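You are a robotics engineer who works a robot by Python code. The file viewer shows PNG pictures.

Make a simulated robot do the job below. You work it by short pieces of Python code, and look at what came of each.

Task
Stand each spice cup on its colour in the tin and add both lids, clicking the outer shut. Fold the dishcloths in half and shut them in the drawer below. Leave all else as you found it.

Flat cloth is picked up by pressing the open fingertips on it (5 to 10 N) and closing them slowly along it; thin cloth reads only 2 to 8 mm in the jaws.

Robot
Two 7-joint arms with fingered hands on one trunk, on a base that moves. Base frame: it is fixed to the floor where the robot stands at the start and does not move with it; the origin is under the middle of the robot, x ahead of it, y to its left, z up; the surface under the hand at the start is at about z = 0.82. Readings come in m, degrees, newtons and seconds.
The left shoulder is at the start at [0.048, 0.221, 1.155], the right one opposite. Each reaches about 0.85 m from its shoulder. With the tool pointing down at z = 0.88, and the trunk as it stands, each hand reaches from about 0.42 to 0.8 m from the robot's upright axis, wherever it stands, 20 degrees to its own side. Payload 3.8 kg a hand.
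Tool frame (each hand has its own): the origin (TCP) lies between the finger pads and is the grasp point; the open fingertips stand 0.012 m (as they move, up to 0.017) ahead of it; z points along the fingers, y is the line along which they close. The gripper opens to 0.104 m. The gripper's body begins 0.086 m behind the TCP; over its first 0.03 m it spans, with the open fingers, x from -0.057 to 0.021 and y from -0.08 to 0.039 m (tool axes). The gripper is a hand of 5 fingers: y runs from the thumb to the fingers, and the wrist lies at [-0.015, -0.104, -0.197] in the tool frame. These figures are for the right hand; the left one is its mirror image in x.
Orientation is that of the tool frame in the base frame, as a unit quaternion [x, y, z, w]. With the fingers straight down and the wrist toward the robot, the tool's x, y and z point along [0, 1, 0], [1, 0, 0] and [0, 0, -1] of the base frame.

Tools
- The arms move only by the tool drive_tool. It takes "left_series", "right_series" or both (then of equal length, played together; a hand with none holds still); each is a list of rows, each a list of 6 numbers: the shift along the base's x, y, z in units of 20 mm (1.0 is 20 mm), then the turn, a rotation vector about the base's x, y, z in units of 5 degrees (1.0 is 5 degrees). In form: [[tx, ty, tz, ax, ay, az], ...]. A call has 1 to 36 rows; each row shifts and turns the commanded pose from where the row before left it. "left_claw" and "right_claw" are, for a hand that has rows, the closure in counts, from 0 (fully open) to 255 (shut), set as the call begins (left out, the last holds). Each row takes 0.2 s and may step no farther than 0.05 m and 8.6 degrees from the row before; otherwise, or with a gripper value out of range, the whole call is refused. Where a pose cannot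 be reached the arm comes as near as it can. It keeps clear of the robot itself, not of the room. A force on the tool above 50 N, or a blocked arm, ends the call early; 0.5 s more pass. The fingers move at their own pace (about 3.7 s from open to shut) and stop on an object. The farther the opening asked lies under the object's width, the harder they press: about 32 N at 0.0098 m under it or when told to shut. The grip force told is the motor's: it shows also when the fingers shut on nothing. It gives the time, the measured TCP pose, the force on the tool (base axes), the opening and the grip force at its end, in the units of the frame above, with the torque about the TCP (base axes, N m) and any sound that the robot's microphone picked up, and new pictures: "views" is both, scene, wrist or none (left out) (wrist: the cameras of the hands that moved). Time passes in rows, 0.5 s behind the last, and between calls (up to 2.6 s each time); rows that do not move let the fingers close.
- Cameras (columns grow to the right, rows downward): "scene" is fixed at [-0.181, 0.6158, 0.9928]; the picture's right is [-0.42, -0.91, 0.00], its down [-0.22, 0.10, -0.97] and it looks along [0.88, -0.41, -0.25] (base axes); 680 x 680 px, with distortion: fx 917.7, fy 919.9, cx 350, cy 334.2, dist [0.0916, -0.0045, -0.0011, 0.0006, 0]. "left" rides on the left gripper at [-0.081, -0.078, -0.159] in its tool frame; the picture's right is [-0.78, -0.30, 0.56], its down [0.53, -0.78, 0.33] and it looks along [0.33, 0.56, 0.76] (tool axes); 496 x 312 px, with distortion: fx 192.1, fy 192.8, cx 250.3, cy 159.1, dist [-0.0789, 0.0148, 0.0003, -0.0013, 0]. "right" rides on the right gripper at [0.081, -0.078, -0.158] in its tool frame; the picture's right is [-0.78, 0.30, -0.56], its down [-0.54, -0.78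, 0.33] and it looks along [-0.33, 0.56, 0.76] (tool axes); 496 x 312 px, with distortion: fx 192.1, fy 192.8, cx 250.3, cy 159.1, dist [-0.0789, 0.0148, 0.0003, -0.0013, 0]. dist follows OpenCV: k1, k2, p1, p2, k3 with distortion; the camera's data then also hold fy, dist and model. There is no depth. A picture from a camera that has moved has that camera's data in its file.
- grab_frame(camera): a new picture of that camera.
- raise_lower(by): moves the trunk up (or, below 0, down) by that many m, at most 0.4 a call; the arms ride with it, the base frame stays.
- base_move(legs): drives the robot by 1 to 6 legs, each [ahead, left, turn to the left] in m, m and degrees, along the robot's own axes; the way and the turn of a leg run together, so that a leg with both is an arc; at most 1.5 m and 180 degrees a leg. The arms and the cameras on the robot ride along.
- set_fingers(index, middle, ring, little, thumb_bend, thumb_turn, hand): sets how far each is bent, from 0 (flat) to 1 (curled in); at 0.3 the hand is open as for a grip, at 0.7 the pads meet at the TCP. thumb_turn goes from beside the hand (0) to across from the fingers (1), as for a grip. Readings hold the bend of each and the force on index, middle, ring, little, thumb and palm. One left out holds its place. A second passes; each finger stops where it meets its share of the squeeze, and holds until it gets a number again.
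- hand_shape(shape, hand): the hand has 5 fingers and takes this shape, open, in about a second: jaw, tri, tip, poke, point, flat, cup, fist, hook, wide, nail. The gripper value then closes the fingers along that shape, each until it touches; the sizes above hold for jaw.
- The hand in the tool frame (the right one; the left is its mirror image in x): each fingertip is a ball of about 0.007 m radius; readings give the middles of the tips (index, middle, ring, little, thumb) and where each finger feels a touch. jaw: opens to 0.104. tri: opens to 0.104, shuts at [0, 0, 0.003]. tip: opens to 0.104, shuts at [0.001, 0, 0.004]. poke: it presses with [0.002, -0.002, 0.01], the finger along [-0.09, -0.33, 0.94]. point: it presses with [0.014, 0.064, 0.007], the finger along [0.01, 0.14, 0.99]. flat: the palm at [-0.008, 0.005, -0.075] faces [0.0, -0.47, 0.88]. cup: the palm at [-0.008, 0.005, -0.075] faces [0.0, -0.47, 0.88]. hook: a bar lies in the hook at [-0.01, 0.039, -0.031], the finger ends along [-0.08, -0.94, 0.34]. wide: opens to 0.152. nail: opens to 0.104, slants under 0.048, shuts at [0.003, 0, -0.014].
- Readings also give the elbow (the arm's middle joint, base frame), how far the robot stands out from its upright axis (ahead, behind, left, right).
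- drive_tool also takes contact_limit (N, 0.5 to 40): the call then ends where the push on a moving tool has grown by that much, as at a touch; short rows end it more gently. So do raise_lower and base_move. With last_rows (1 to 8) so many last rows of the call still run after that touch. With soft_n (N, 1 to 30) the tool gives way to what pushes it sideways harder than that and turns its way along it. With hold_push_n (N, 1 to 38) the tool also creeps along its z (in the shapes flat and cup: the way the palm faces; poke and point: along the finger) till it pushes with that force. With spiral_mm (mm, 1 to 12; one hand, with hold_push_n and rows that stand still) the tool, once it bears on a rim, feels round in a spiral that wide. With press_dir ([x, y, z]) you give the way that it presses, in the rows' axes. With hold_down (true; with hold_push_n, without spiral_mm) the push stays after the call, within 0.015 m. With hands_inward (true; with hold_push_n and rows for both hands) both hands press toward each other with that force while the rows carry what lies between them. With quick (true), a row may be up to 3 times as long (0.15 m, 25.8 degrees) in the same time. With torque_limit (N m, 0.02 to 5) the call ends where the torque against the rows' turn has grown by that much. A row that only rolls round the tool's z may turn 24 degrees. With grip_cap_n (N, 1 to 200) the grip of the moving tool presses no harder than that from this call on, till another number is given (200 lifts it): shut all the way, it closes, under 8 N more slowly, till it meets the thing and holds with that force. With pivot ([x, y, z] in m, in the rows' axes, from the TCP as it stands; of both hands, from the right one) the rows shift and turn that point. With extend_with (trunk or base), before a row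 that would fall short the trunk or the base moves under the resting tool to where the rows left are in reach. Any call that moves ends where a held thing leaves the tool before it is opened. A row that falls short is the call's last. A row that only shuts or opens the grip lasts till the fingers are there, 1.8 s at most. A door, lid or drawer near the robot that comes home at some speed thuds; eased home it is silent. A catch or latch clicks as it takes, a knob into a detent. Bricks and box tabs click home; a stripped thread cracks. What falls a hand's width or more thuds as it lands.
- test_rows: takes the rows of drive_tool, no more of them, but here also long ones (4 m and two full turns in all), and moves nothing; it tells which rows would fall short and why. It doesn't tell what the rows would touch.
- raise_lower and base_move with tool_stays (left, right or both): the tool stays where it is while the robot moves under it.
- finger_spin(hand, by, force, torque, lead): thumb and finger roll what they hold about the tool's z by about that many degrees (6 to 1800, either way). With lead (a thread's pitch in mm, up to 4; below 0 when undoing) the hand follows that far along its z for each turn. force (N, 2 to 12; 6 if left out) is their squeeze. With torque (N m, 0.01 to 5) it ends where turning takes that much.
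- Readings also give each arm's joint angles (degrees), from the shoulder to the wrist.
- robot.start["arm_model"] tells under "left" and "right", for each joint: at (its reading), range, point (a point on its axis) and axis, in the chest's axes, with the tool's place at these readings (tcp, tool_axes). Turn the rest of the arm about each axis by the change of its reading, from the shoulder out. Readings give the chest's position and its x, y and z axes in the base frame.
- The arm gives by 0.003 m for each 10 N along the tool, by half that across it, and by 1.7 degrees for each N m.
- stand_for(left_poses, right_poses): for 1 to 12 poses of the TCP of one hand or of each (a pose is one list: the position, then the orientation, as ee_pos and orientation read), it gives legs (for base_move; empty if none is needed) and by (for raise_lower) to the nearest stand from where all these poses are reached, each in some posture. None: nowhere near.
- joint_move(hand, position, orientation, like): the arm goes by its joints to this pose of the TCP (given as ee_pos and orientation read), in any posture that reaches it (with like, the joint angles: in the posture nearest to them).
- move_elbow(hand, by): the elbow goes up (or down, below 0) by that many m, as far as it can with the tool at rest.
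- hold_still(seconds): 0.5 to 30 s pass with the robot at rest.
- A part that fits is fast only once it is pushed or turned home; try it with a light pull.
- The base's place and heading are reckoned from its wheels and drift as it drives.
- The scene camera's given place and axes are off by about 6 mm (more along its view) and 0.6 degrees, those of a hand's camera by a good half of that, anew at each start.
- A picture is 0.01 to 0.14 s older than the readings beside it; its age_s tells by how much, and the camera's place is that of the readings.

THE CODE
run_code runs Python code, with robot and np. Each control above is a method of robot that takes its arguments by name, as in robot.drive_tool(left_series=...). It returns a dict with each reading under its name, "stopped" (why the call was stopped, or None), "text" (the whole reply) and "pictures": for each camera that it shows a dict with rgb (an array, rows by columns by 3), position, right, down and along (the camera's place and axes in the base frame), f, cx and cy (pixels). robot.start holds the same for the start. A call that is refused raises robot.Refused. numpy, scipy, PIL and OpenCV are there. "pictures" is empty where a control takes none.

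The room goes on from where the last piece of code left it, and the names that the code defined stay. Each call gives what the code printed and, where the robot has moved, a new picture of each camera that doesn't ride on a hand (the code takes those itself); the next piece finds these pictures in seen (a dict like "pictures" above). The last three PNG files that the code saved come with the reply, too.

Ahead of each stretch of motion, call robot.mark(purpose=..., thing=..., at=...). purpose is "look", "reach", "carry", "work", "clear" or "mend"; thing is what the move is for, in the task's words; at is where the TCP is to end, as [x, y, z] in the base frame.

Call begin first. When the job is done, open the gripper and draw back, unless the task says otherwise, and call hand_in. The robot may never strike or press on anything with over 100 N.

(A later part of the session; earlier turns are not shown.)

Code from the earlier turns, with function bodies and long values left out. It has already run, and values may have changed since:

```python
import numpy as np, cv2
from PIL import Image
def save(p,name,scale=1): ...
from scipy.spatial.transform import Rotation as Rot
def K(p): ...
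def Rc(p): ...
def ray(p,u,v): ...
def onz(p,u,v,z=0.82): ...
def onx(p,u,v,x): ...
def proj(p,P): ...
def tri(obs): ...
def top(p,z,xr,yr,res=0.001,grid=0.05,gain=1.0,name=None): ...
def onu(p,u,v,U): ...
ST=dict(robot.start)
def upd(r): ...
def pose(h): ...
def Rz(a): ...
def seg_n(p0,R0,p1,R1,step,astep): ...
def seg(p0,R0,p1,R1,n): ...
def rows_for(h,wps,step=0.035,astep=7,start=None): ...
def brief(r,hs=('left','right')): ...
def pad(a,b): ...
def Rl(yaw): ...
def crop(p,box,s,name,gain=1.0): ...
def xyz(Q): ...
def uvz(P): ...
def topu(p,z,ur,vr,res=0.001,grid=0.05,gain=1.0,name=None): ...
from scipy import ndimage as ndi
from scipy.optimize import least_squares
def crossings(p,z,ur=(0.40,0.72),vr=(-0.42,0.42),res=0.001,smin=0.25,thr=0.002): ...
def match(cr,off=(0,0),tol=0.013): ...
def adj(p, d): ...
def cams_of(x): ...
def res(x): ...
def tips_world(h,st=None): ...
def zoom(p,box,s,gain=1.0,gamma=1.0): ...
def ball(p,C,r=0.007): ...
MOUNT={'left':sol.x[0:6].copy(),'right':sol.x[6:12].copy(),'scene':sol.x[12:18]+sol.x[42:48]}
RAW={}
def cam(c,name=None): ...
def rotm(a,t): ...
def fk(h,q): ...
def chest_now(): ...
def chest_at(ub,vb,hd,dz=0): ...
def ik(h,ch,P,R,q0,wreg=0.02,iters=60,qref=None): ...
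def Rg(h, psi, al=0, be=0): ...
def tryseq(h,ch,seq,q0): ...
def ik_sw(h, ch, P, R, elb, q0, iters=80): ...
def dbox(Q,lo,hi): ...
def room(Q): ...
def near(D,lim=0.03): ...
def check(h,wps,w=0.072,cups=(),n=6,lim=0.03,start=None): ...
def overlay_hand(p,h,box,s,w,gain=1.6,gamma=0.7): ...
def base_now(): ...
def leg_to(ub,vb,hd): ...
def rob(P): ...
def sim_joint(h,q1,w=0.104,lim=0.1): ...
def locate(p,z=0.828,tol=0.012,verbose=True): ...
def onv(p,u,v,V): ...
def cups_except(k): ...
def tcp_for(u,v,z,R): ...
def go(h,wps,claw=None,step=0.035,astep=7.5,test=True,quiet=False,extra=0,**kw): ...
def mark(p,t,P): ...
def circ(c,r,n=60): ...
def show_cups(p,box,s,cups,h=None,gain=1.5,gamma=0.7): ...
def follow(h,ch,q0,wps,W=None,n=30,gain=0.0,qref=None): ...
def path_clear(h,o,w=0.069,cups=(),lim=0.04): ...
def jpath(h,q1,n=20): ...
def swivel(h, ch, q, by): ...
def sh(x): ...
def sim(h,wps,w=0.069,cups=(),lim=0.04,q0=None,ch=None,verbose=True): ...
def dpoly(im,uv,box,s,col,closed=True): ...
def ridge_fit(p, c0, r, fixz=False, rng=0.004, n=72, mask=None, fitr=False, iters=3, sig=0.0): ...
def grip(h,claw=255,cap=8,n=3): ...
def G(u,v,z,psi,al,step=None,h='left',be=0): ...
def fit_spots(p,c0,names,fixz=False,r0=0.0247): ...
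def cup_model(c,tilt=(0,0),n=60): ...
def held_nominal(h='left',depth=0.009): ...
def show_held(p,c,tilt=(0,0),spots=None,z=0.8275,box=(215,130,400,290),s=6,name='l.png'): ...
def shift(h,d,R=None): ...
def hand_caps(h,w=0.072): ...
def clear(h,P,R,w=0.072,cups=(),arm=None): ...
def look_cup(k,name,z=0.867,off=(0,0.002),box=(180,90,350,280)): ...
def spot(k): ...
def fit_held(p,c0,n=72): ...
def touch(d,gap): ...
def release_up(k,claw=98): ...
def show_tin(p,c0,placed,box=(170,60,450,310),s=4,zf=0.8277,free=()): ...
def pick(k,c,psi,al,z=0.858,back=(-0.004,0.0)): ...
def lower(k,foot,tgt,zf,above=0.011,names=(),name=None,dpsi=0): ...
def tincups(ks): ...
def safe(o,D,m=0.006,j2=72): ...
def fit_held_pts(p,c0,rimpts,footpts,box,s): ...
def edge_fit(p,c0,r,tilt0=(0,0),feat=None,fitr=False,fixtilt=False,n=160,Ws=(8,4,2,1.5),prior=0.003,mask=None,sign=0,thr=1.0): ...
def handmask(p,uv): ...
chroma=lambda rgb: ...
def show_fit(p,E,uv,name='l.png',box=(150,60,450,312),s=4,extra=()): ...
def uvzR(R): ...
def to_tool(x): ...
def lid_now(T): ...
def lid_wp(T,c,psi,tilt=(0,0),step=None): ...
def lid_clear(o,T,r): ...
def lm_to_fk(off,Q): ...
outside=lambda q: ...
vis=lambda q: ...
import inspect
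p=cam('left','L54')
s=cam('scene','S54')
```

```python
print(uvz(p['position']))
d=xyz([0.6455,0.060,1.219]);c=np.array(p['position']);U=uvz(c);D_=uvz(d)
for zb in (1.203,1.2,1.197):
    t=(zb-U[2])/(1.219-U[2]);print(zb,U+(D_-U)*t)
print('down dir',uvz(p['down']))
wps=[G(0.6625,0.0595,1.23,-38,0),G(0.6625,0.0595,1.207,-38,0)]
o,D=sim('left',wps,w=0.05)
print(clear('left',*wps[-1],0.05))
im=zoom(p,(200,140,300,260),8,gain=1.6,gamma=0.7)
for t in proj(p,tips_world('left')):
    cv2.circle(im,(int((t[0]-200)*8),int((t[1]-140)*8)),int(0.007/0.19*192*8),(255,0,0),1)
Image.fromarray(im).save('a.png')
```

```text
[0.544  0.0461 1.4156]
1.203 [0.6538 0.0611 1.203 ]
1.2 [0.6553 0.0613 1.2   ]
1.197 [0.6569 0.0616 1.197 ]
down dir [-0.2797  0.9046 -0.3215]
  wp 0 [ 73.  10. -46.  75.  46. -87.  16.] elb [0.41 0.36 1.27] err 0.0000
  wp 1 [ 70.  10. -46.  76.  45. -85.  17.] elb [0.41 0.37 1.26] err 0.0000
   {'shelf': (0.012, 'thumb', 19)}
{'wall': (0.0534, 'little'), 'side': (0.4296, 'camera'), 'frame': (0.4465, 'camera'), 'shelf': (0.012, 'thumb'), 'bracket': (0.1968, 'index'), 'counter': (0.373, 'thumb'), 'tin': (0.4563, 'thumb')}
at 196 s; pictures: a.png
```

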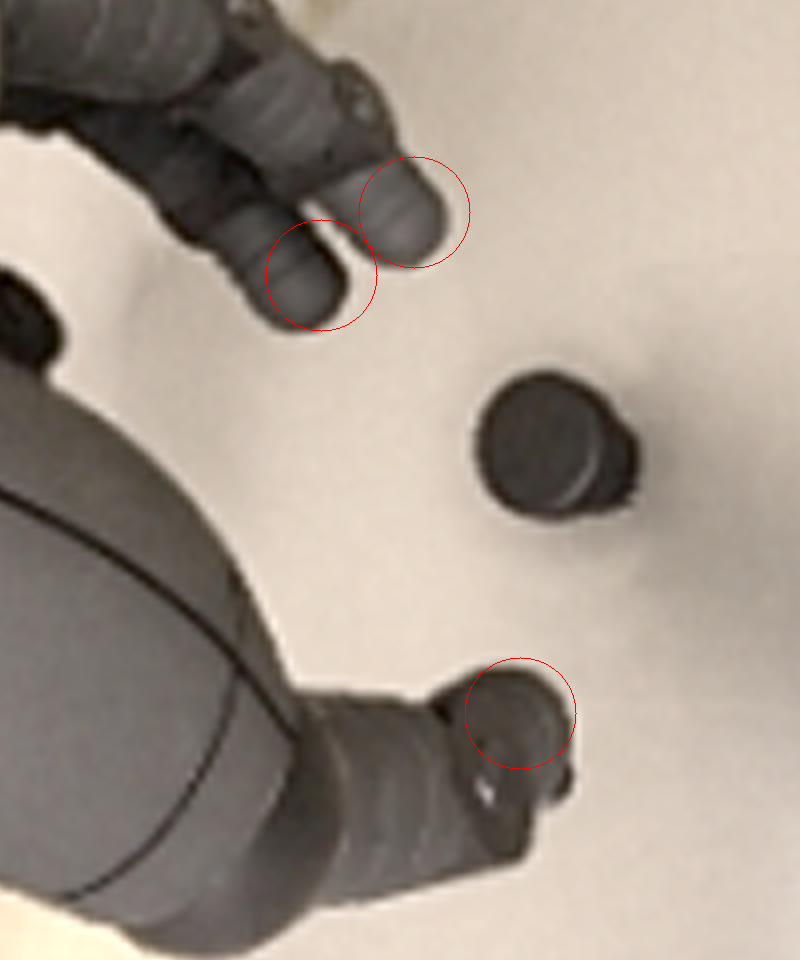

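```python
wps=[G(0.6622,0.0592,1.236,-38,0),G(0.6622,0.0592,1.214,-38,0,step=0.012),G(0.6622,0.0592,1.203,-38,0,step=0.003)]
mark('reach','outer lid',wps[-1][0])
r=go('left',wps,step=0.02,contact_limit=1.5)
p=cam('left','L55')
Image.fromarray(zoom(p,(190,130,310,260),7,gain=1.6,gamma=0.7)).save('a.png')
print(uvz(tips_world('left')))
```

```text
t 199.4 stopped stopped in row 8 (left hand): the force on the tool changed by as much as was asked; the commanded pose now lies on the row's line, as far along as the tool got
left [0.6201, 0.2406, 1.2105] [0.831, 0.557, 0.002, 0.003] F [-0.3, -0.7, 1.5] T [0.0, -0.09, 0.01] w 0.0505 gf 0.1 ff [0.0, 1.6, 0.0, 0.1, 0.0, 0.1] j [69.7, 10.6, -46.1, 76.5, 45.1, -84.4, 16.2] elb [0.2919, 0.4671, 1.256]
left joints allow a turn about the tool's z of: [60.0, -90.0] | stops so far: 1 | stopped in row 8 (left hand): the force on the tool changed by as much as was asked; the commanded pose now lies on the row's line, as far along as the tool got
uvz [0.6624 0.0604 1.2105] elbow [0.4093 0.3685 1.256 ] err [-0.1298  1.1663  3.5   ]
[[0.6825 0.0332 1.2065]
 [0.6935 0.048  1.2068]
 [0.6724 0.0842 1.2665]
 [0.6782 0.0933 1.2723]
 [0.6355 0.082  1.2073]]
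at 199 s; pictures: scene, a.png
```

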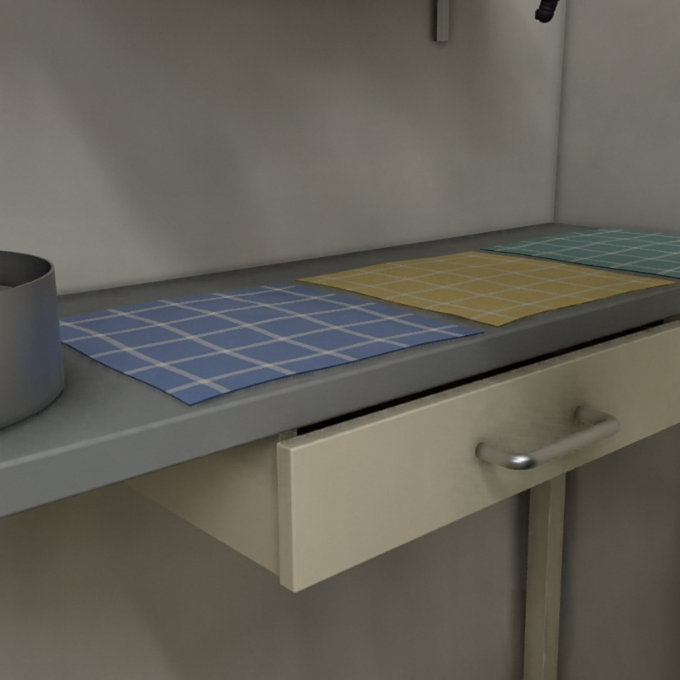

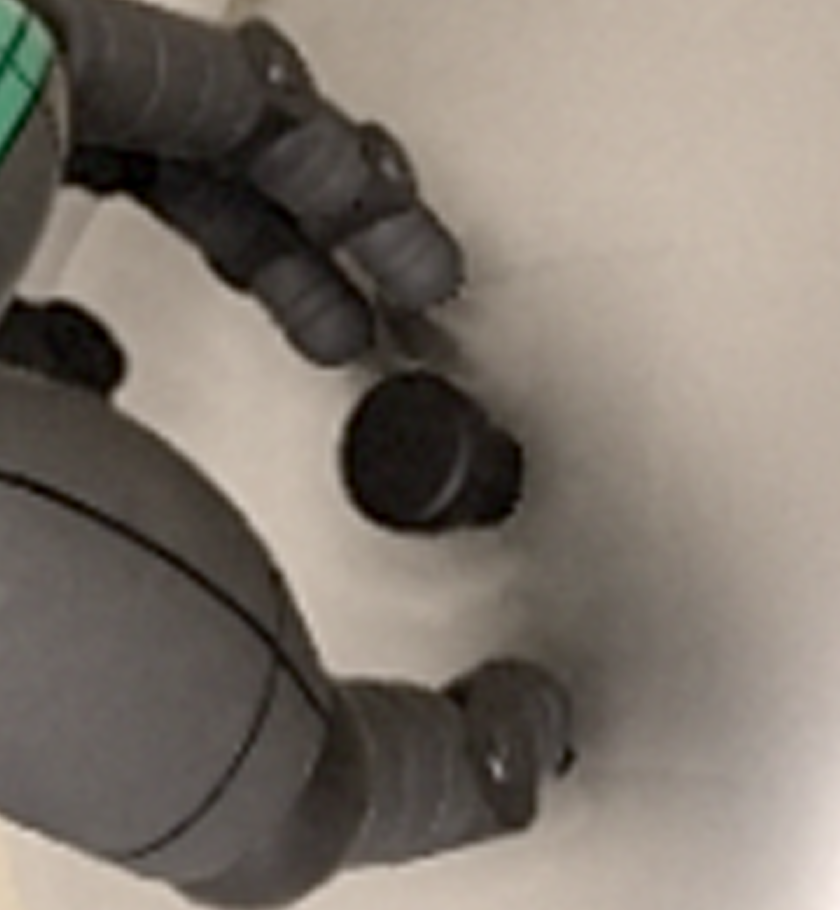

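```python
topu(p,1.217,(0.63,0.69),(0.03,0.09),res=0.0001,grid=0.01,gain=2.0,name='b.png')
p54=adj(RAW['L54'][1],MOUNT['left'])
a=(225+382/9,150+408/9);b=(190+408/7,130+448/7)
X,e=tri([(p54,*a),(p,*b)]);print(uvz(X),e)
for z in(1.217,1.219,1.221):print(uvz(onz(p,*b,z)),uvz(onz(p54,*a,z)))
print(uvz(onz(p,190+475/7,130+478/7,1.198)))
print(uvz(pose('left')[0]))
```

```text
[0.6665 0.0601 1.2128] [0.00022148581536730205, 0.00022148581536704008]
[0.6634 0.0594 1.217 ] [0.6639 0.06   1.217 ]
[0.662  0.0592 1.219 ] [0.6627 0.0599 1.219 ]
[0.6605 0.059  1.221 ] [0.6615 0.0597 1.221 ]
[0.664  0.0604 1.198 ]
[0.6624 0.0604 1.2105]
at 199 s; pictures: b.png
```

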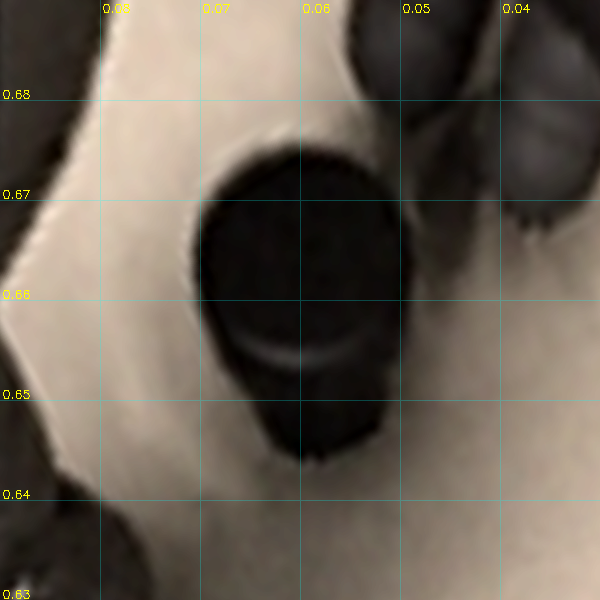

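```python
w=shift('left',[0.0003,-0.0008,0.0013])
mark('reach','outer lid',w[0])
r=go('left',[w],claw=255,extra=6,grip_cap_n=15)
print({k:v for k,v in r.items() if k.startswith('left') and ('touch' in k or 'fingertips' in k)})
p=cam('left','L56')
Image.fromarray(zoom(p,(190,130,310,260),7,gain=1.6,gamma=0.7)).save('a.png');save(p,'L56.png',2)
```

```text
t 201.3 stopped None
left [0.6202, 0.2406, 1.2105] [0.83, 0.558, 0.001, 0.003] F [0.0, 0.0, -0.1] T [-0.04, -0.04, -0.01] w 0.0122 gf 14.5 ff [7.6, 4.8, 0.0, 0.0, 10.8, 0.1] j [69.8, 10.5, -46.1, 76.5, 45.1, -84.6, 16.3] elb [0.2919, 0.4671, 1.256]
left joints allow a turn about the tool's z of: [60.0, -90.0] | stops so far: 1
uvz [0.6625 0.0603 1.2105] elbow [0.4093 0.3685 1.256 ] err [-0.4089  0.6863 -1.3   ]
{'left_fingertips': [[-0.009, 0.0138, 0.0044], [0.0092, 0.0093, 0.0027], [0.0252, -0.0066, -0.0581], [0.0367, -0.0081, -0.0647], [0.0002, -0.0128, 0.0022]], 'left_touch': [[-0.0066, 0.0136, 0.0052], [0.0061, 0.008, -0.0006], None, None, [-0.0024, -0.0109, 0.0001]]}
at 201 s; pictures: scene, a.png, L56.png
```

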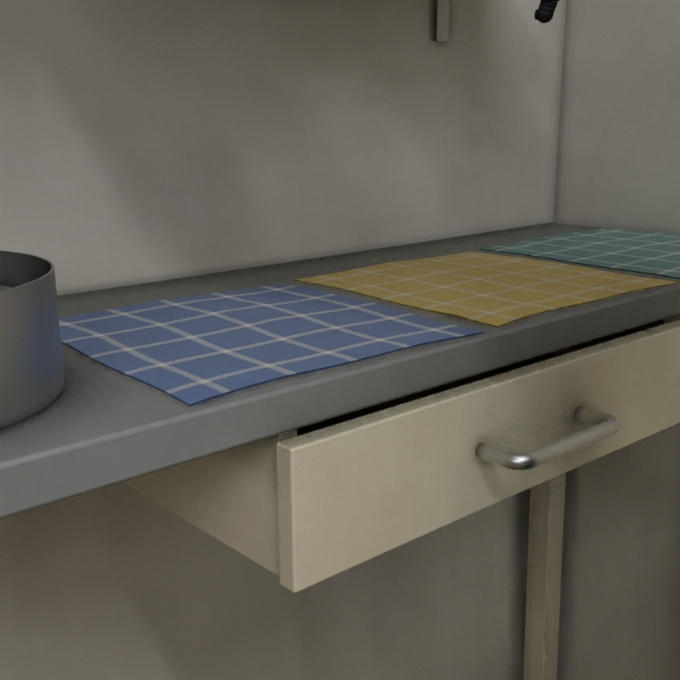

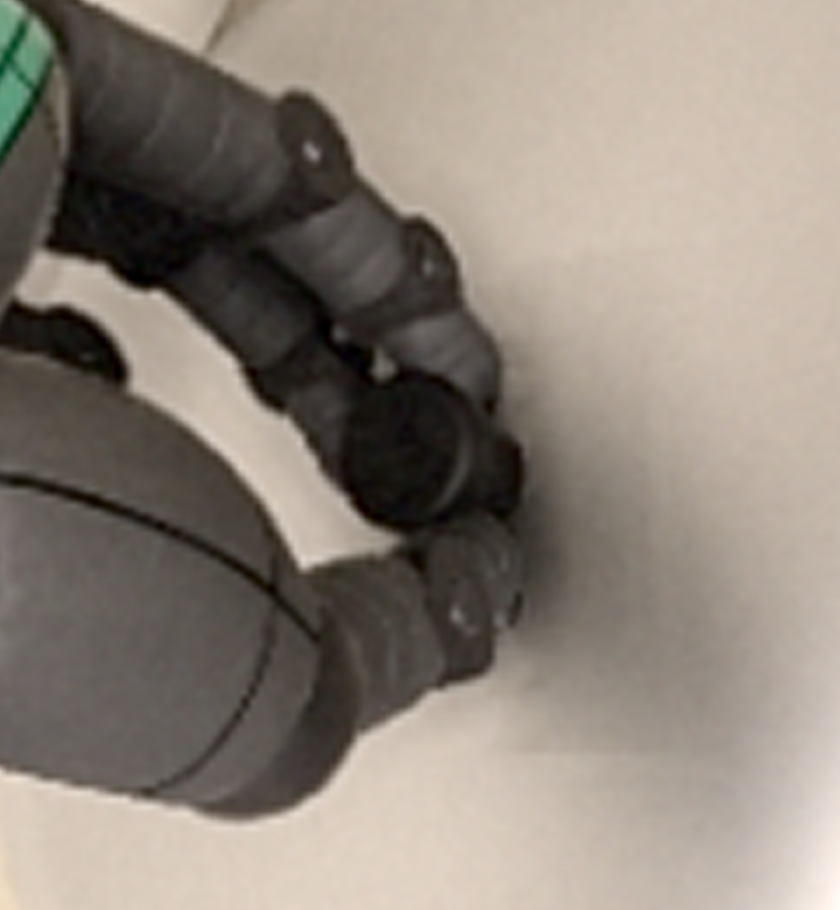

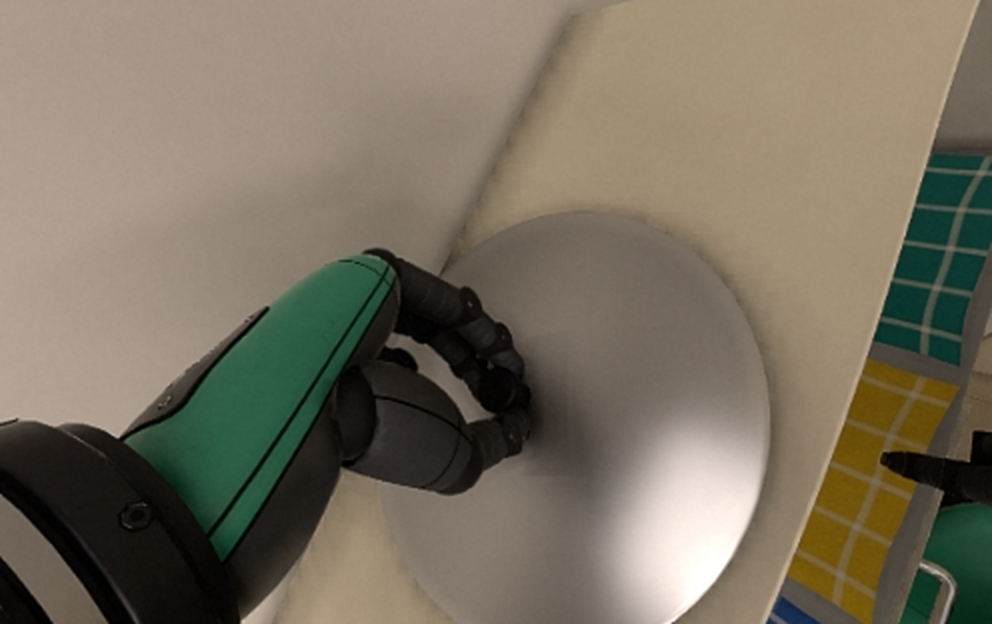

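```python
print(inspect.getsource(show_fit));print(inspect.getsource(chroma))
def chroma2(rgb):
    a=ndi.gaussian_filter(rgb,(0.6,0.6,0));return 100*(a[...,1]-a[...,2])/(a.sum(2)/3+5)
x0,E,err,uv=edge_fit(p,np.array([0.663,0.060,1.195]),0.108,feat=chroma2,sign=1,fitr=True,prior=0.003)
print(x0,err,len(E))
x1,E1,err,uv1=edge_fit(p,np.array([0.663,0.060,1.195]),0.108,feat=chroma2,sign=1,fitr=True,fixtilt=True,prior=0.003)
print(x1,err,len(E1))
show_fit(p,E,uv,(170,90,410,312),4)
P56=p
```

```text
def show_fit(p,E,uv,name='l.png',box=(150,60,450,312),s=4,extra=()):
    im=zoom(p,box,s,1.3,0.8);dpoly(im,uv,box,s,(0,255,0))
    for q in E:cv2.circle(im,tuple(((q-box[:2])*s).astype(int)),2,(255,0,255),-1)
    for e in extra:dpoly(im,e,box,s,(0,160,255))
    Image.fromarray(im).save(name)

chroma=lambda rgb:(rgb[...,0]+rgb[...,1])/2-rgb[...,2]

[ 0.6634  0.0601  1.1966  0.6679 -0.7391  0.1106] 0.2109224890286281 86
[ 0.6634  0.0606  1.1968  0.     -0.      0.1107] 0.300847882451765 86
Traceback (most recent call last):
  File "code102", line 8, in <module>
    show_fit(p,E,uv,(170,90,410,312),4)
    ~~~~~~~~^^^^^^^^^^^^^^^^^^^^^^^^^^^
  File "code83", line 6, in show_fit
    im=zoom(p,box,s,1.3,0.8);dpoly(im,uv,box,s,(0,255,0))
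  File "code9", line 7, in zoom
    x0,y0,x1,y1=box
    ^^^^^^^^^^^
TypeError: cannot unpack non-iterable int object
at 201 s; pictures: none, as the robot has not moved
```

```python
show_fit(p,E,uv,'l.png',(170,90,410,312),4)
P56=p
TO=to_tool(np.r_[0.6630,0.0598,1.198,0,0]);print(TO)
wps=[G(0.657,0.0605,1.222,-38,0),G(0.64,0.09,1.25,-37,0),G(0.61,0.40,1.25,-22,0),G(0.56,0.59,1.245,-15,0),G(0.555,0.595,1.10,-15,0),G(0.556,0.53,0.96,-15,0),G(0.5568,0.5225,0.905,-15,0)]
o,D=sim('left',wps,w=0.012)
print(lid_clear(o,(TO[0]+np.array([0,0,0.008]),TO[1]),0.110))
for i in range(9,len(o),10): print(i//10,lid_clear(o[i-9:i+1],(TO[0]+np.array([0,0,0.008]),TO[1]),0.110))
```

```text
(array([-0.0001,  0.0006,  0.0125]), array([-0.0017,  0.0061, -1.    ]))
  wp 0 [ 71.  10. -46.  77.  46. -87.  17.] elb [0.41 0.37 1.26] err 0.0001
  wp 1 [ 71.  14. -43.  84.  48. -92.  19.] elb [0.41 0.39 1.27] err 0.0001
  wp 2 [ 47.  56. -15. 108.  65. -95.  13.] elb [0.3  0.59 1.24] err 0.0001
  wp 3 [  9.  65.  31. 103.  73. -95.  -5.] elb [0.21 0.64 1.24] err 0.0001
  wp 4 [ -6.  48.  35. 106.  61. -84. -15.] elb [0.16 0.6  1.16] err 0.0001
  wp 5 [-12.  36.  21. 106.  48. -67. -15.] elb [0.13 0.56 1.11] err 0.0001
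  wp 6 [-11.  33.  17. 100.  45. -60. -18.] elb [0.13 0.55 1.1 ] err 0.0001
   {'shelf': (0.0136, 'thumb', 0)}
{'shelf': 0.0, 'wall': -0.001, 'bracket': 0.066, 'tin': 0.004}
0 {'shelf': 0.0, 'wall': -0.001, 'bracket': 0.123, 'tin': 0.389}
1 {'shelf': 0.016, 'wall': 0.005, 'bracket': 0.132, 'tin': 0.398}
2 {'shelf': 0.041, 'wall': 0.024, 'bracket': 0.066, 'tin': 0.33}
3 {'shelf': 0.037, 'wall': 0.055, 'bracket': 0.069, 'tin': 0.326}
4 {'shelf': 0.026, 'wall': 0.101, 'bracket': 0.153, 'tin': 0.181}
5 {'shelf': 0.1, 'wall': 0.104, 'bracket': 0.142, 'tin': 0.04}
6 {'shelf': 0.229, 'wall': 0.104, 'bracket': 0.165, 'tin': 0.004}
at 201 s; pictures: l.png
```

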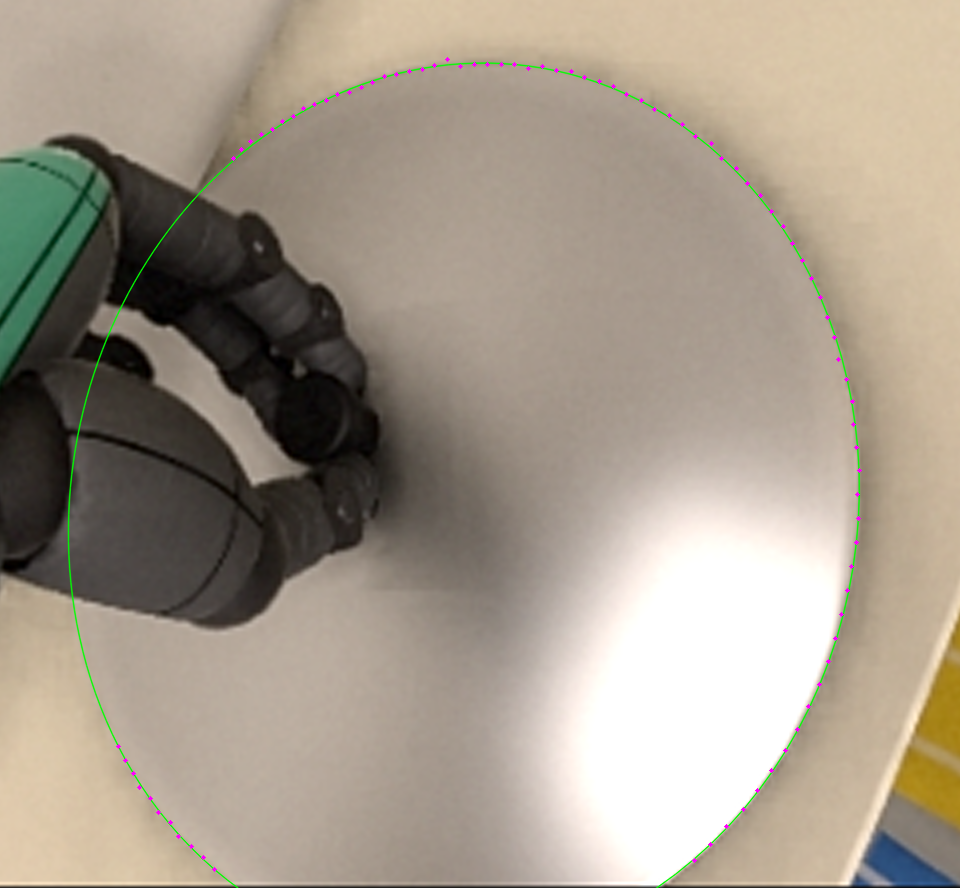

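```python
mark('carry','outer lid',G(0.5568,0.5225,0.905,-15,0)[0])
r=go('left',[G(0.6605,0.0603,1.210,-38,0,step=0.004),G(0.655,0.062,1.222,-38,0,step=0.008),G(0.64,0.09,1.25,-37,0,step=0.018)])
p=cam('left','L57')
c0,_=lid_now(to_tool(np.r_[0,0,0,0,0]) if False else TO)
x,E,err,uv=edge_fit(p,c0+np.array([0.0004,0.0003,-0.0014]),0.1106,tilt0=(0.67,-0.74),feat=chroma2,sign=1,prior=0.002)
print(c0,x,err,len(E));show_fit(p,E,uv,'l.png',(170,90,410,312),4)
```

```text
t 203.1 stopped None
left [0.5903, 0.2633, 1.2551] [0.825, 0.565, 0.0, 0.001] F [0.0, -0.2, -1.6] T [0.04, -0.02, 0.01] w 0.0106 gf 15.0 ff [10.8, 10.5, 0.1, 0.0, 16.0, 0.0] j [71.2, 14.3, -42.8, 84.5, 47.7, -92.4, 18.9] elb [0.289, 0.487, 1.2649]
left joints allow a turn about the tool's z of: [80.0, -110.0] | stops so far: 1
uvz [0.64   0.0904 1.2551] elbow [0.412  0.3885 1.2649] err [-0.1001  0.3785  1.1   ]
[0.6405 0.0899 1.2426] [ 0.6403  0.0908  1.2411  0.418  -1.3719  0.1106] 0.21577760642482446 71
at 203 s; pictures: scene, l.png
```

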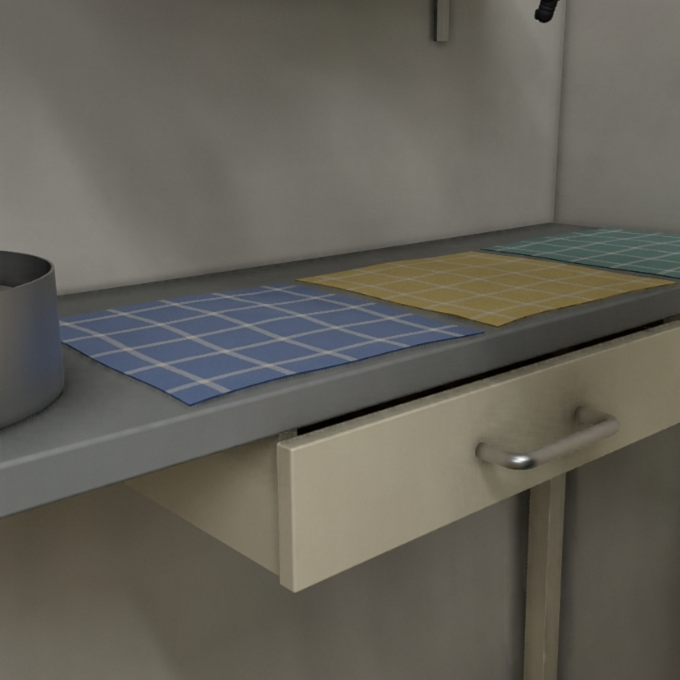

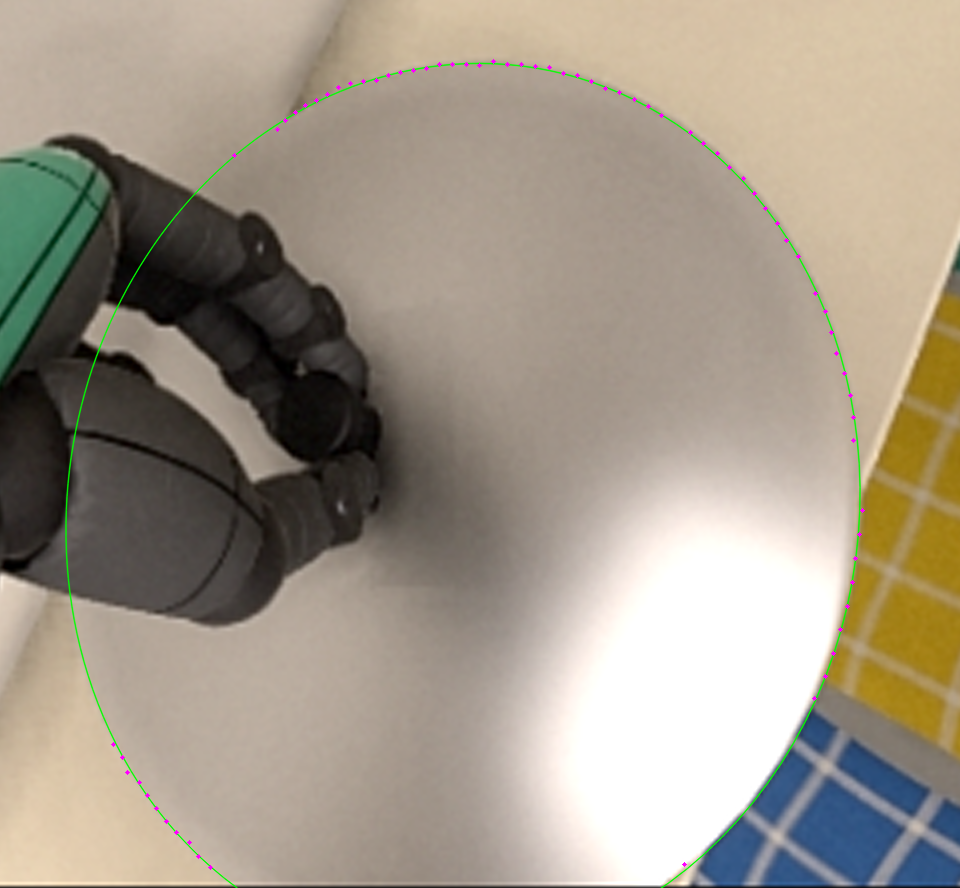

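```python
wps=[G(0.635,0.125,1.25,-35,0,step=0.025),G(0.61,0.40,1.25,-22,0),G(0.568,0.565,1.245,-16,0),G(0.556,0.595,1.22,-15,0,step=0.03),G(0.555,0.595,1.12,-15,0),G(0.556,0.535,0.99,-15,0),G(0.5568,0.5225,0.945,-15,0,step=0.025)]
o,D=sim('left',wps,w=0.012);safe(o,D)
for i in range(9,len(o),10): print(i//10,lid_clear(o[i-9:i+1],(TO[0]+np.array([0,0,0.008]),TO[1]),0.111))
print(len(rows_for('left',wps,0.04,7.5)))
r=go('left',wps,step=0.04)
p=cam('left','L58');save(p,'L58.png',2)
s=cam('scene','S58')
Image.fromarray(zoom(s,(0,130,150,330),5,gain=1.6,gamma=0.8)).save('a.png')
```

```text
wp 0 [ 69.  19. -41.  90.  48. -94.  20.] elb [0.41 0.42 1.26] err 0.0000
  wp 1 [ 47.  56. -14. 108.  64. -95.  13.] elb [0.31 0.59 1.24] err 0.0000
  wp 2 [ 13.  66.  25. 105.  73. -94.  -2.] elb [0.22 0.64 1.24] err 0.0000
  wp 3 [  6.  61.  34. 104.  70. -95.  -7.] elb [0.2  0.63 1.21] err 0.0000
  wp 4 [ -4.  49.  35. 107.  62. -87. -14.] elb [0.17 0.61 1.16] err 0.0000
  wp 5 [-11.  38.  24. 108.  50. -71. -13.] elb [0.14 0.57 1.11] err 0.0000
  wp 6 [-11.  35.  20. 105.  46. -65. -15.] elb [0.13 0.55 1.1 ] err 0.0000
   {}
0 {'shelf': 0.041, 'wall': 0.021, 'bracket': 0.172, 'tin': 0.381}
1 {'shelf': 0.041, 'wall': 0.027, 'bracket': 0.066, 'tin': 0.33}
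2 {'shelf': 0.036, 'wall': 0.054, 'bracket': 0.068, 'tin': 0.325}
3 {'shelf': 0.027, 'wall': 0.093, 'bracket': 0.139, 'tin': 0.3}
4 {'shelf': 0.029, 'wall': 0.103, 'bracket': 0.156, 'tin': 0.2}
5 {'shelf': 0.08, 'wall': 0.103, 'bracket': 0.136, 'tin': 0.07}
6 {'shelf': 0.198, 'wall': 0.103, 'bracket': 0.146, 'tin': 0.026}
25
t 208.5 stopped None
left [0.3913, 0.6547, 0.9479] [0.701, 0.713, -0.003, -0.003] F [0.0, 0.0, -1.5] T [0.01, -0.02, 0.01] w 0.0106 gf 15.7 ff [8.9, 7.1, 0.0, 0.0, 15.5, 0.0] j [-11.2, 34.7, 19.3, 104.7, 45.9, -65.9, -14.4] elb [-0.024, 0.569, 1.1041]
left joints allow a turn about the tool's z of: [170.0, -230.0] | stops so far: 1
uvz [0.5566 0.5215 0.9479] elbow [0.1338 0.5536 1.1041] err [ 0.09   -1.0341 -1.1   ]
at 209 s; pictures: scene, L58.png, a.png
```

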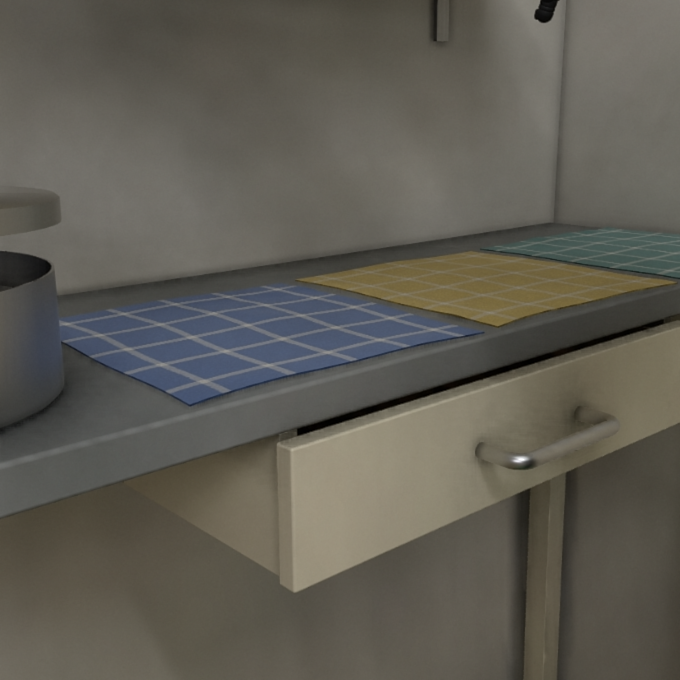

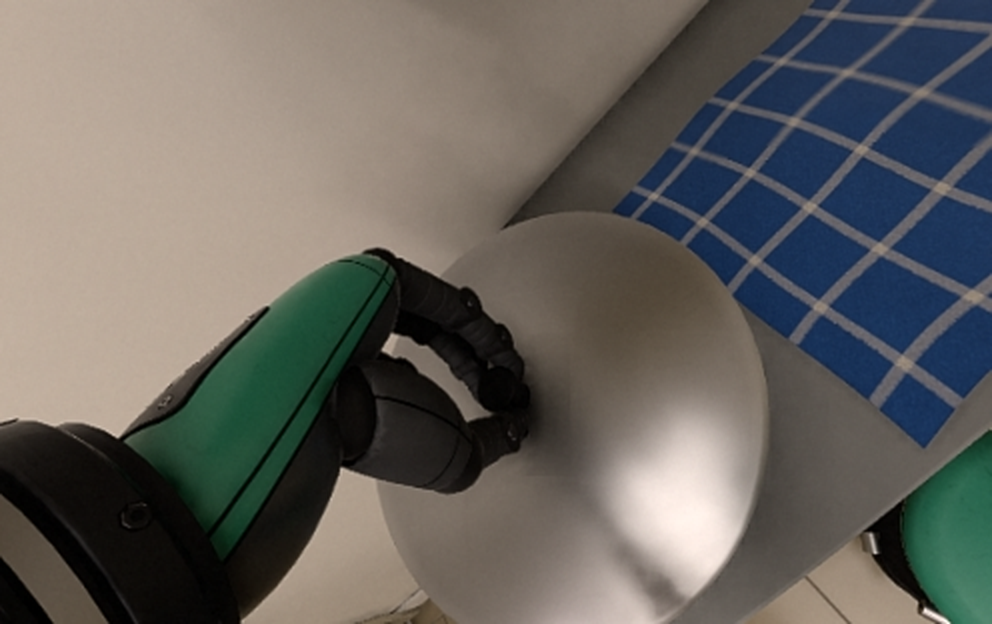

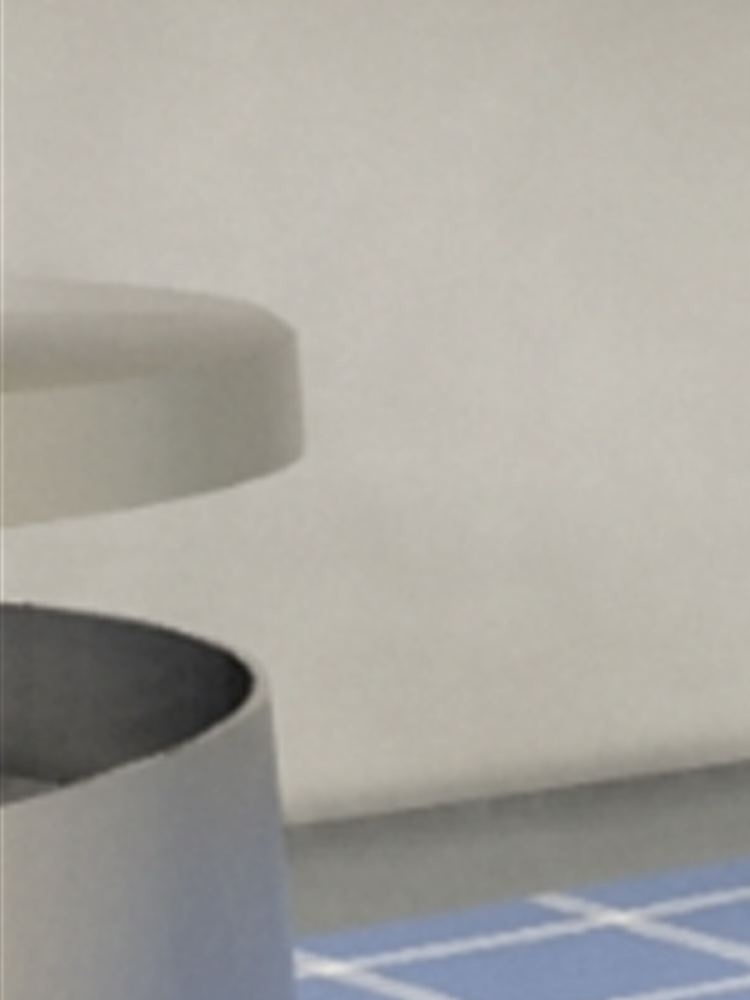

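```python
c0,t0=lid_now(TO)
x,E,err,uv=edge_fit(p,c0+np.array([0.0004,0.0003,-0.0014]),0.1106,tilt0=(0.67,-0.74),prior=0.002,Ws=(3,2,1.5))
print(c0,t0,x,err,len(E));show_fit(p,E,uv,'l.png',(170,90,410,312),4)
xb,E,err,uv=edge_fit(P56,np.array([0.6634,0.0601,1.1966]),0.1106,tilt0=(0.67,-0.74),prior=0.002,Ws=(3,2,1.5));print('ref',xb,err,len(E))
print('locate',locate(p))
box=(0,130,150,330);im=zoom(s,box,5,gain=1.6,gamma=0.8)
dpoly(im,proj(s,xyz(circ([0.5568,0.5225,0.898],0.104,120))),box,5,(0,255,0))
dpoly(im,proj(s,xyz(circ([c0[0],c0[1],c0[2]-0.012],0.1106,120))),box,5,(255,0,0))
Image.fromarray(im).save('a.png')
```

```text
[0.5571 0.5213 0.9354] [0.314  0.7806] [0.5591 0.5207 0.9345 2.2576 0.6441 0.1106] 0.1904786189246942 82
ref [0.6638 0.06   1.1974 0.0881 0.3934 0.1106] 0.22047385998212976 78
18 centre [0.5761 0.2762 0.8282] offset [ 0.0004  0.002  -0.0024 -0.2684] rms px 0.14035437907352835
locate (array([ 0.0004,  0.002 , -0.0024, -0.2684]), array([0.5761, 0.2762, 0.8282]))
at 209 s; pictures: l.png, a.png
```

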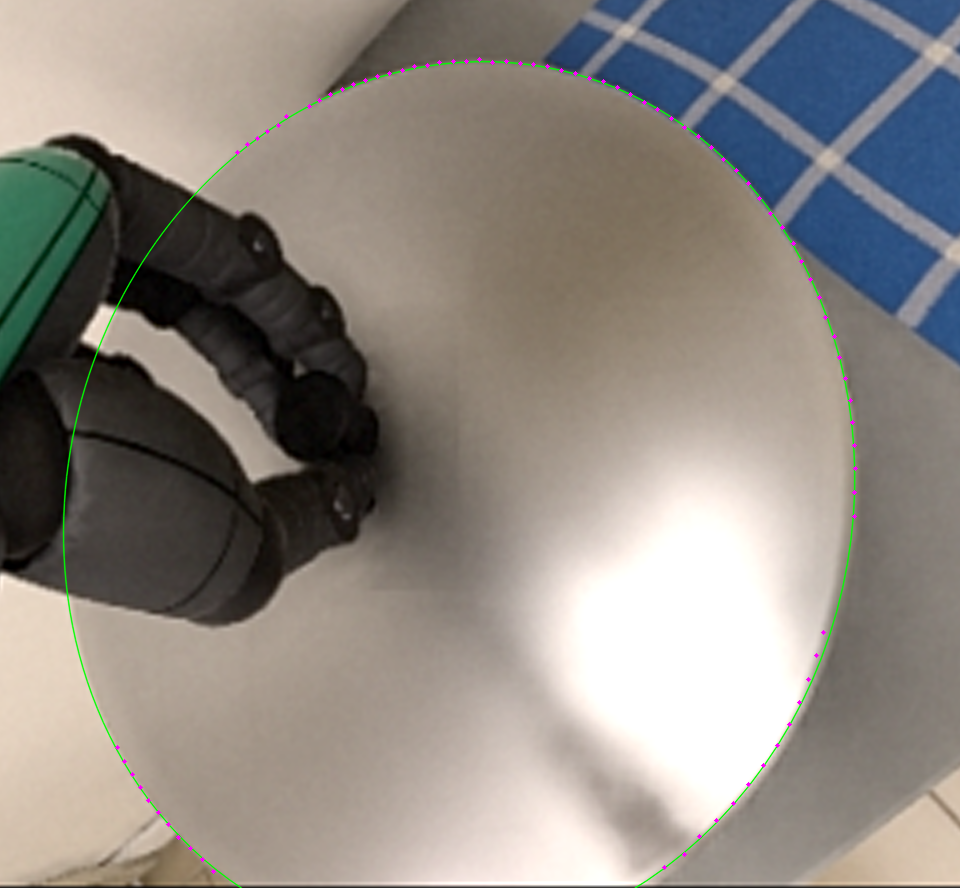

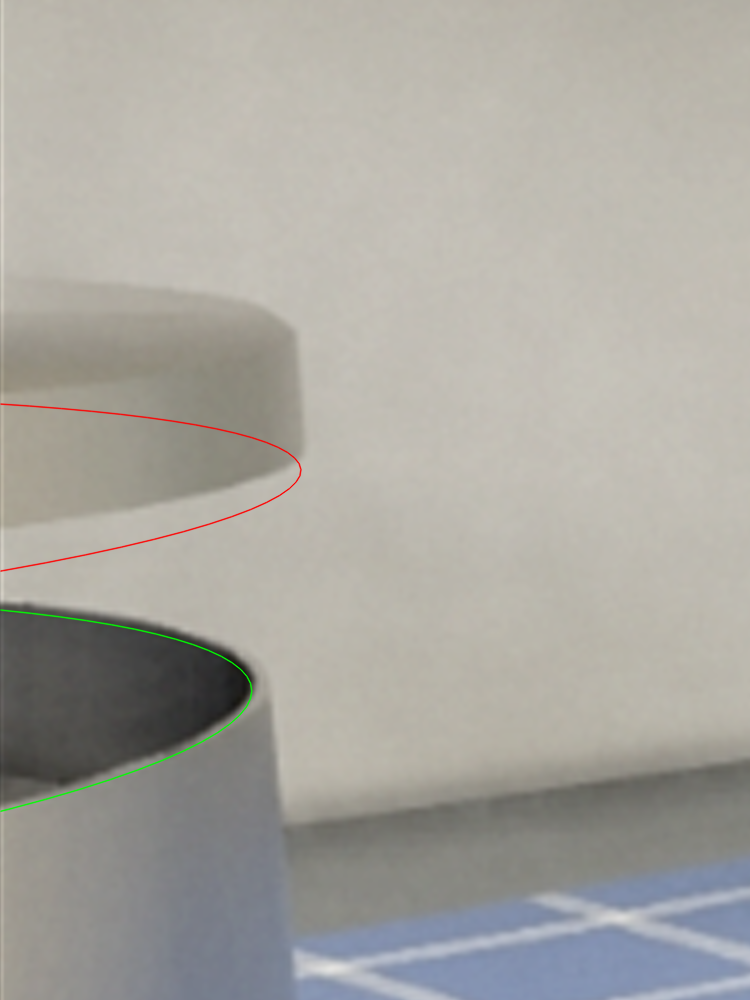

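```python
def col_edges(s,xs,y0f,W,sign):
    g=ndi.gaussian_filter(s['rgb'].astype(float).mean(2),(0.7,1.0));out=[]
    for x in xs:
        ys=np.arange(y0f(x)-W,y0f(x)+W,0.05)
        f=lambda d:ndi.map_coordinates(g,[ys+d,np.full_like(ys,x)],order=3)
        rsp=(f(0.7)-f(-0.7))*sign;out.append((x,ys[rsp.argmax()]))
    return np.array(out)
def curve_y(s,c,tilt,r,xs,nearside):
    Q=np.array(c)+Rot.from_rotvec([tilt[0],tilt[1],0],degrees=True).apply(circ([0,0,0],r,720));uv=proj(s,xyz(Q))
    k=int(np.argmax(uv[:,0]));uv=np.roll(uv,-k,0);a=uv[:200];b=np.vstack([uv[:1],uv[::-1][:200]])
    br=a if (a[100,1]>b[100,1])==nearside else b
    return np.interp(xs,br[::-1,0],br[::-1,1]),uv[0]
xs=np.arange(2,46,2.)
tn=col_edges(s,xs,lambda x:np.interp(x,[0,20,40,48],[291,284.5,276,271]),3,+1)
tf=col_edges(s,xs,lambda x:np.interp(x,[0,20,40,48],[250.7,253,258,262]),3,-1)
xl=np.arange(2,54,2.)
ln=col_edges(s,xl,lambda x:np.interp(x,[0,20,40,55],[235.5,232.5,228,224]),3,+1)
def res(y):
    a,_=curve_y(s,[0.5568,0.5225,0.898],(0,0),0.102,xs-y[0],True);b,_=curve_y(s,[0.5568,0.5225,0.898],(0,0),0.104,xs-y[0],False)
    return np.r_[a+y[1]-tn[:,1],b+y[1]-tf[:,1]]
so=least_squares(res,[2,0]);print('scene offset',so.x,np.abs(so.fun).mean())
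# hand camera outline
def outline(p,c,r,tilt,mask=None,feat=None,sign=0):
    return edge_fit(p,c,r,tilt0=tilt,prior=0.002,Ws=(3,2,1.5),mask=mask,feat=feat,sign=sign)
m=lambda uv:~((uv[:,1]>215)&(uv[:,0]>300))
xh,Eh,err,uv=outline(p,c0+np.array([0.0004,0.0003,-0.0014]),0.1106,(1,1),mask=m);print('hand',xh,err)
def res2(y):
    a,e=curve_y(s,[xh[0]+y[3],xh[1]+y[4],y[0]],y[1:3],0.1106,xl-so.x[0],True)
    return np.r_[(a+so.x[1]-ln[:,1])/0.2,(e[0]+so.x[0]-60.7)/0.4,(e[1]+so.x[1]-221)/1.0,y[3:5]/0.001,(y[1]-1.3)/0.8]
sl=least_squares(res2,[0.924,1,1,0,0]);print('lid bottom z, tilt, du,dv',sl.x,np.abs(sl.fun).mean())
```

```text
scene offset [ 2.794  -1.1125] 0.20999611786302486
hand [0.5577 0.5219 0.935  0.815  0.6017 0.1106] 0.12337220100628817
lid bottom z, tilt, du,dv [0.9265 1.1182 0.7475 0.0001 0.0003] 0.3920981810792588
at 209 s; pictures: none, as the robot has not moved
```

```python
TO2=to_tool(np.r_[0.5571,0.5213,0.9354,0.7,0.9]);print(TO2)
wps=[lid_wp(TO2,(0.5572,0.5222,0.913),-15,step=0.012),lid_wp(TO2,(0.5572,0.5222,0.894),-15,step=0.0025)]
mark('carry','outer lid',wps[-1][0])
r=go('left',wps,contact_limit=3)
print(lid_now(TO2))
s=cam('scene','S59');p=cam('left','L59')
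Image.fromarray(zoom(s,(0,200,120,330),7,gain=1.6,gamma=0.8)).save('a.png')
```

```text
(array([-0.    ,  0.0006,  0.0125]), array([-0.0077,  0.0099, -0.9999]))
t 211.7 stopped stopped in row 10 (left hand): the force on the tool changed by as much as was asked; the commanded pose now lies on the row's line, as far along as the tool got
left [0.391, 0.6568, 0.91] [0.698, 0.716, 0.002, 0.008] F [1.3, 2.3, -1.8] T [0.06, -0.05, 0.0] w 0.0116 gf 15.2 ff [13.3, 12.2, 0.0, 0.0, 14.4, 0.0] j [-12.0, 32.3, 18.0, 100.0, 45.8, -59.5, -17.9] elb [-0.027, 0.5581, 1.0969]
left joints allow a turn about the tool's z of: [160.0, -220.0] | stops so far: 1 | stopped in row 10 (left hand): the force on the tool changed by as much as was asked; the commanded pose now lies on the row's line, as far along as the tool got
uvz [0.5569 0.5236 0.91  ] elbow [0.1279 0.5439 1.0969] err [0.0827 1.1151 3.5125]
(array([0.5576, 0.5232, 0.8975]), array([-0.1162, -0.2173]))
at 212 s; pictures: scene, a.png
```

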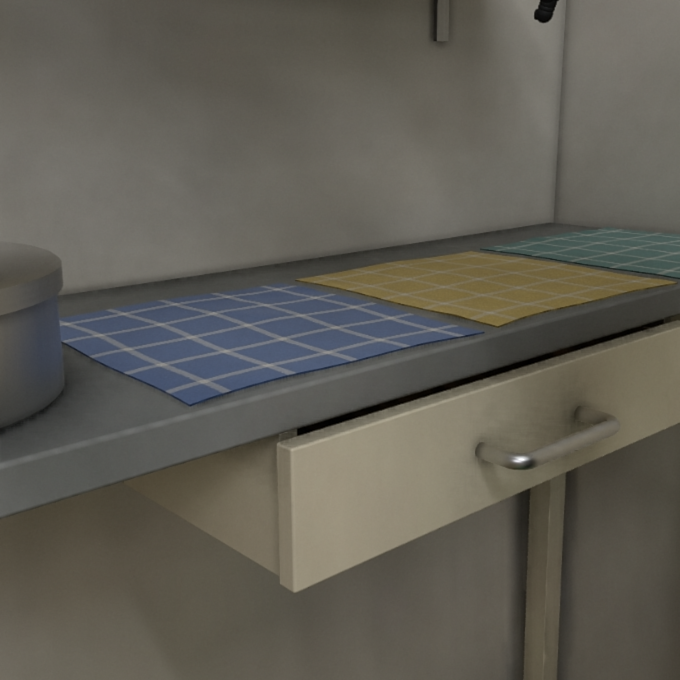

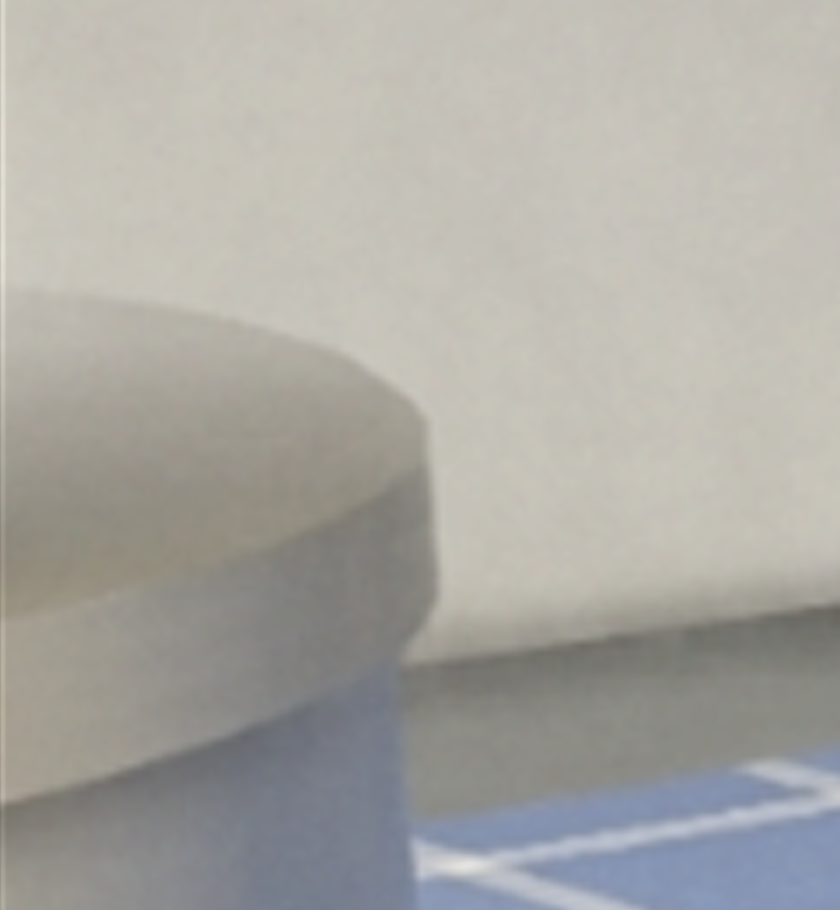

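```python
w=shift('left',[0.0006,0.0003,0])
mark('work','outer lid',w[0]-np.array([0,0,0.003]))
r=go('left',[w],extra=7,hold_push_n=22)
print(r['text'][-600:])
print(lid_now(TO2))
s=cam('scene','S60');p=cam('left','L60')
Image.fromarray(zoom(s,(0,200,120,330),7,gain=1.6,gamma=0.8)).save('a.png')
Image.fromarray(zoom(p,(170,90,410,312),4,gain=1.3,gamma=0.8)).save('b.png')
```

```text
t 213.4 stopped None
left [0.3916, 0.6577, 0.9074] [0.697, 0.717, 0.004, 0.009] F [-4.1, 2.7, 20.5] T [-0.1, 0.26, 0.04] w 0.0108 gf 15.1 ff [17.7, 5.7, 0.0, 0.0, 33.5, 0.0] j [-11.3, 32.3, 17.5, 98.7, 45.9, -58.8, -18.4] elb [-0.0241, 0.5578, 1.0971]
left joints allow a turn about the tool's z of: [160.0, -220.0] | heard: snap | stops so far: 1
uvz [0.5577 0.5243 0.9074] elbow [0.1306 0.5428 1.0971] err [ 0.1059  0.4462 -2.6   ]
ingertips: [[0.0, 0.0585, 0.0016], [-0.009, -0.0042, -0.0473], [-0.0255, -0.0064, -0.0553], [-0.0363, -0.0079, -0.0615], [-0.0001, -0.059, 0.0021]]
right_joint angles: [2.2, 21.5, -17.7, 136.0, 17.5, -91.5, 12.3]
right_elbow: [0.1258, -0.1331, 1.0659]
left joints allow a turn about the tool's z of: [160.0, -220.0]
trunk travel left (down, up): [-0.409, 0.047]
robot x, y, heading: [0.0354, 0.1798, 7.4]
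stands out: [0.46, 0.36, 0.5, 0.38]
chest position: [0.0057, 0.1727, 1.3399]
chest axes: [[0.9915, 0.1301, -0.0048], [-0.1301, 0.9915, 0.0011], [0.0049, -0.0004, 1.0]]
heard: snap
stops so far: 1
(array([0.5585, 0.5239, 0.8949]), array([-0.102 , -0.4725]))
at 213 s; pictures: scene, a.png, b.png
```

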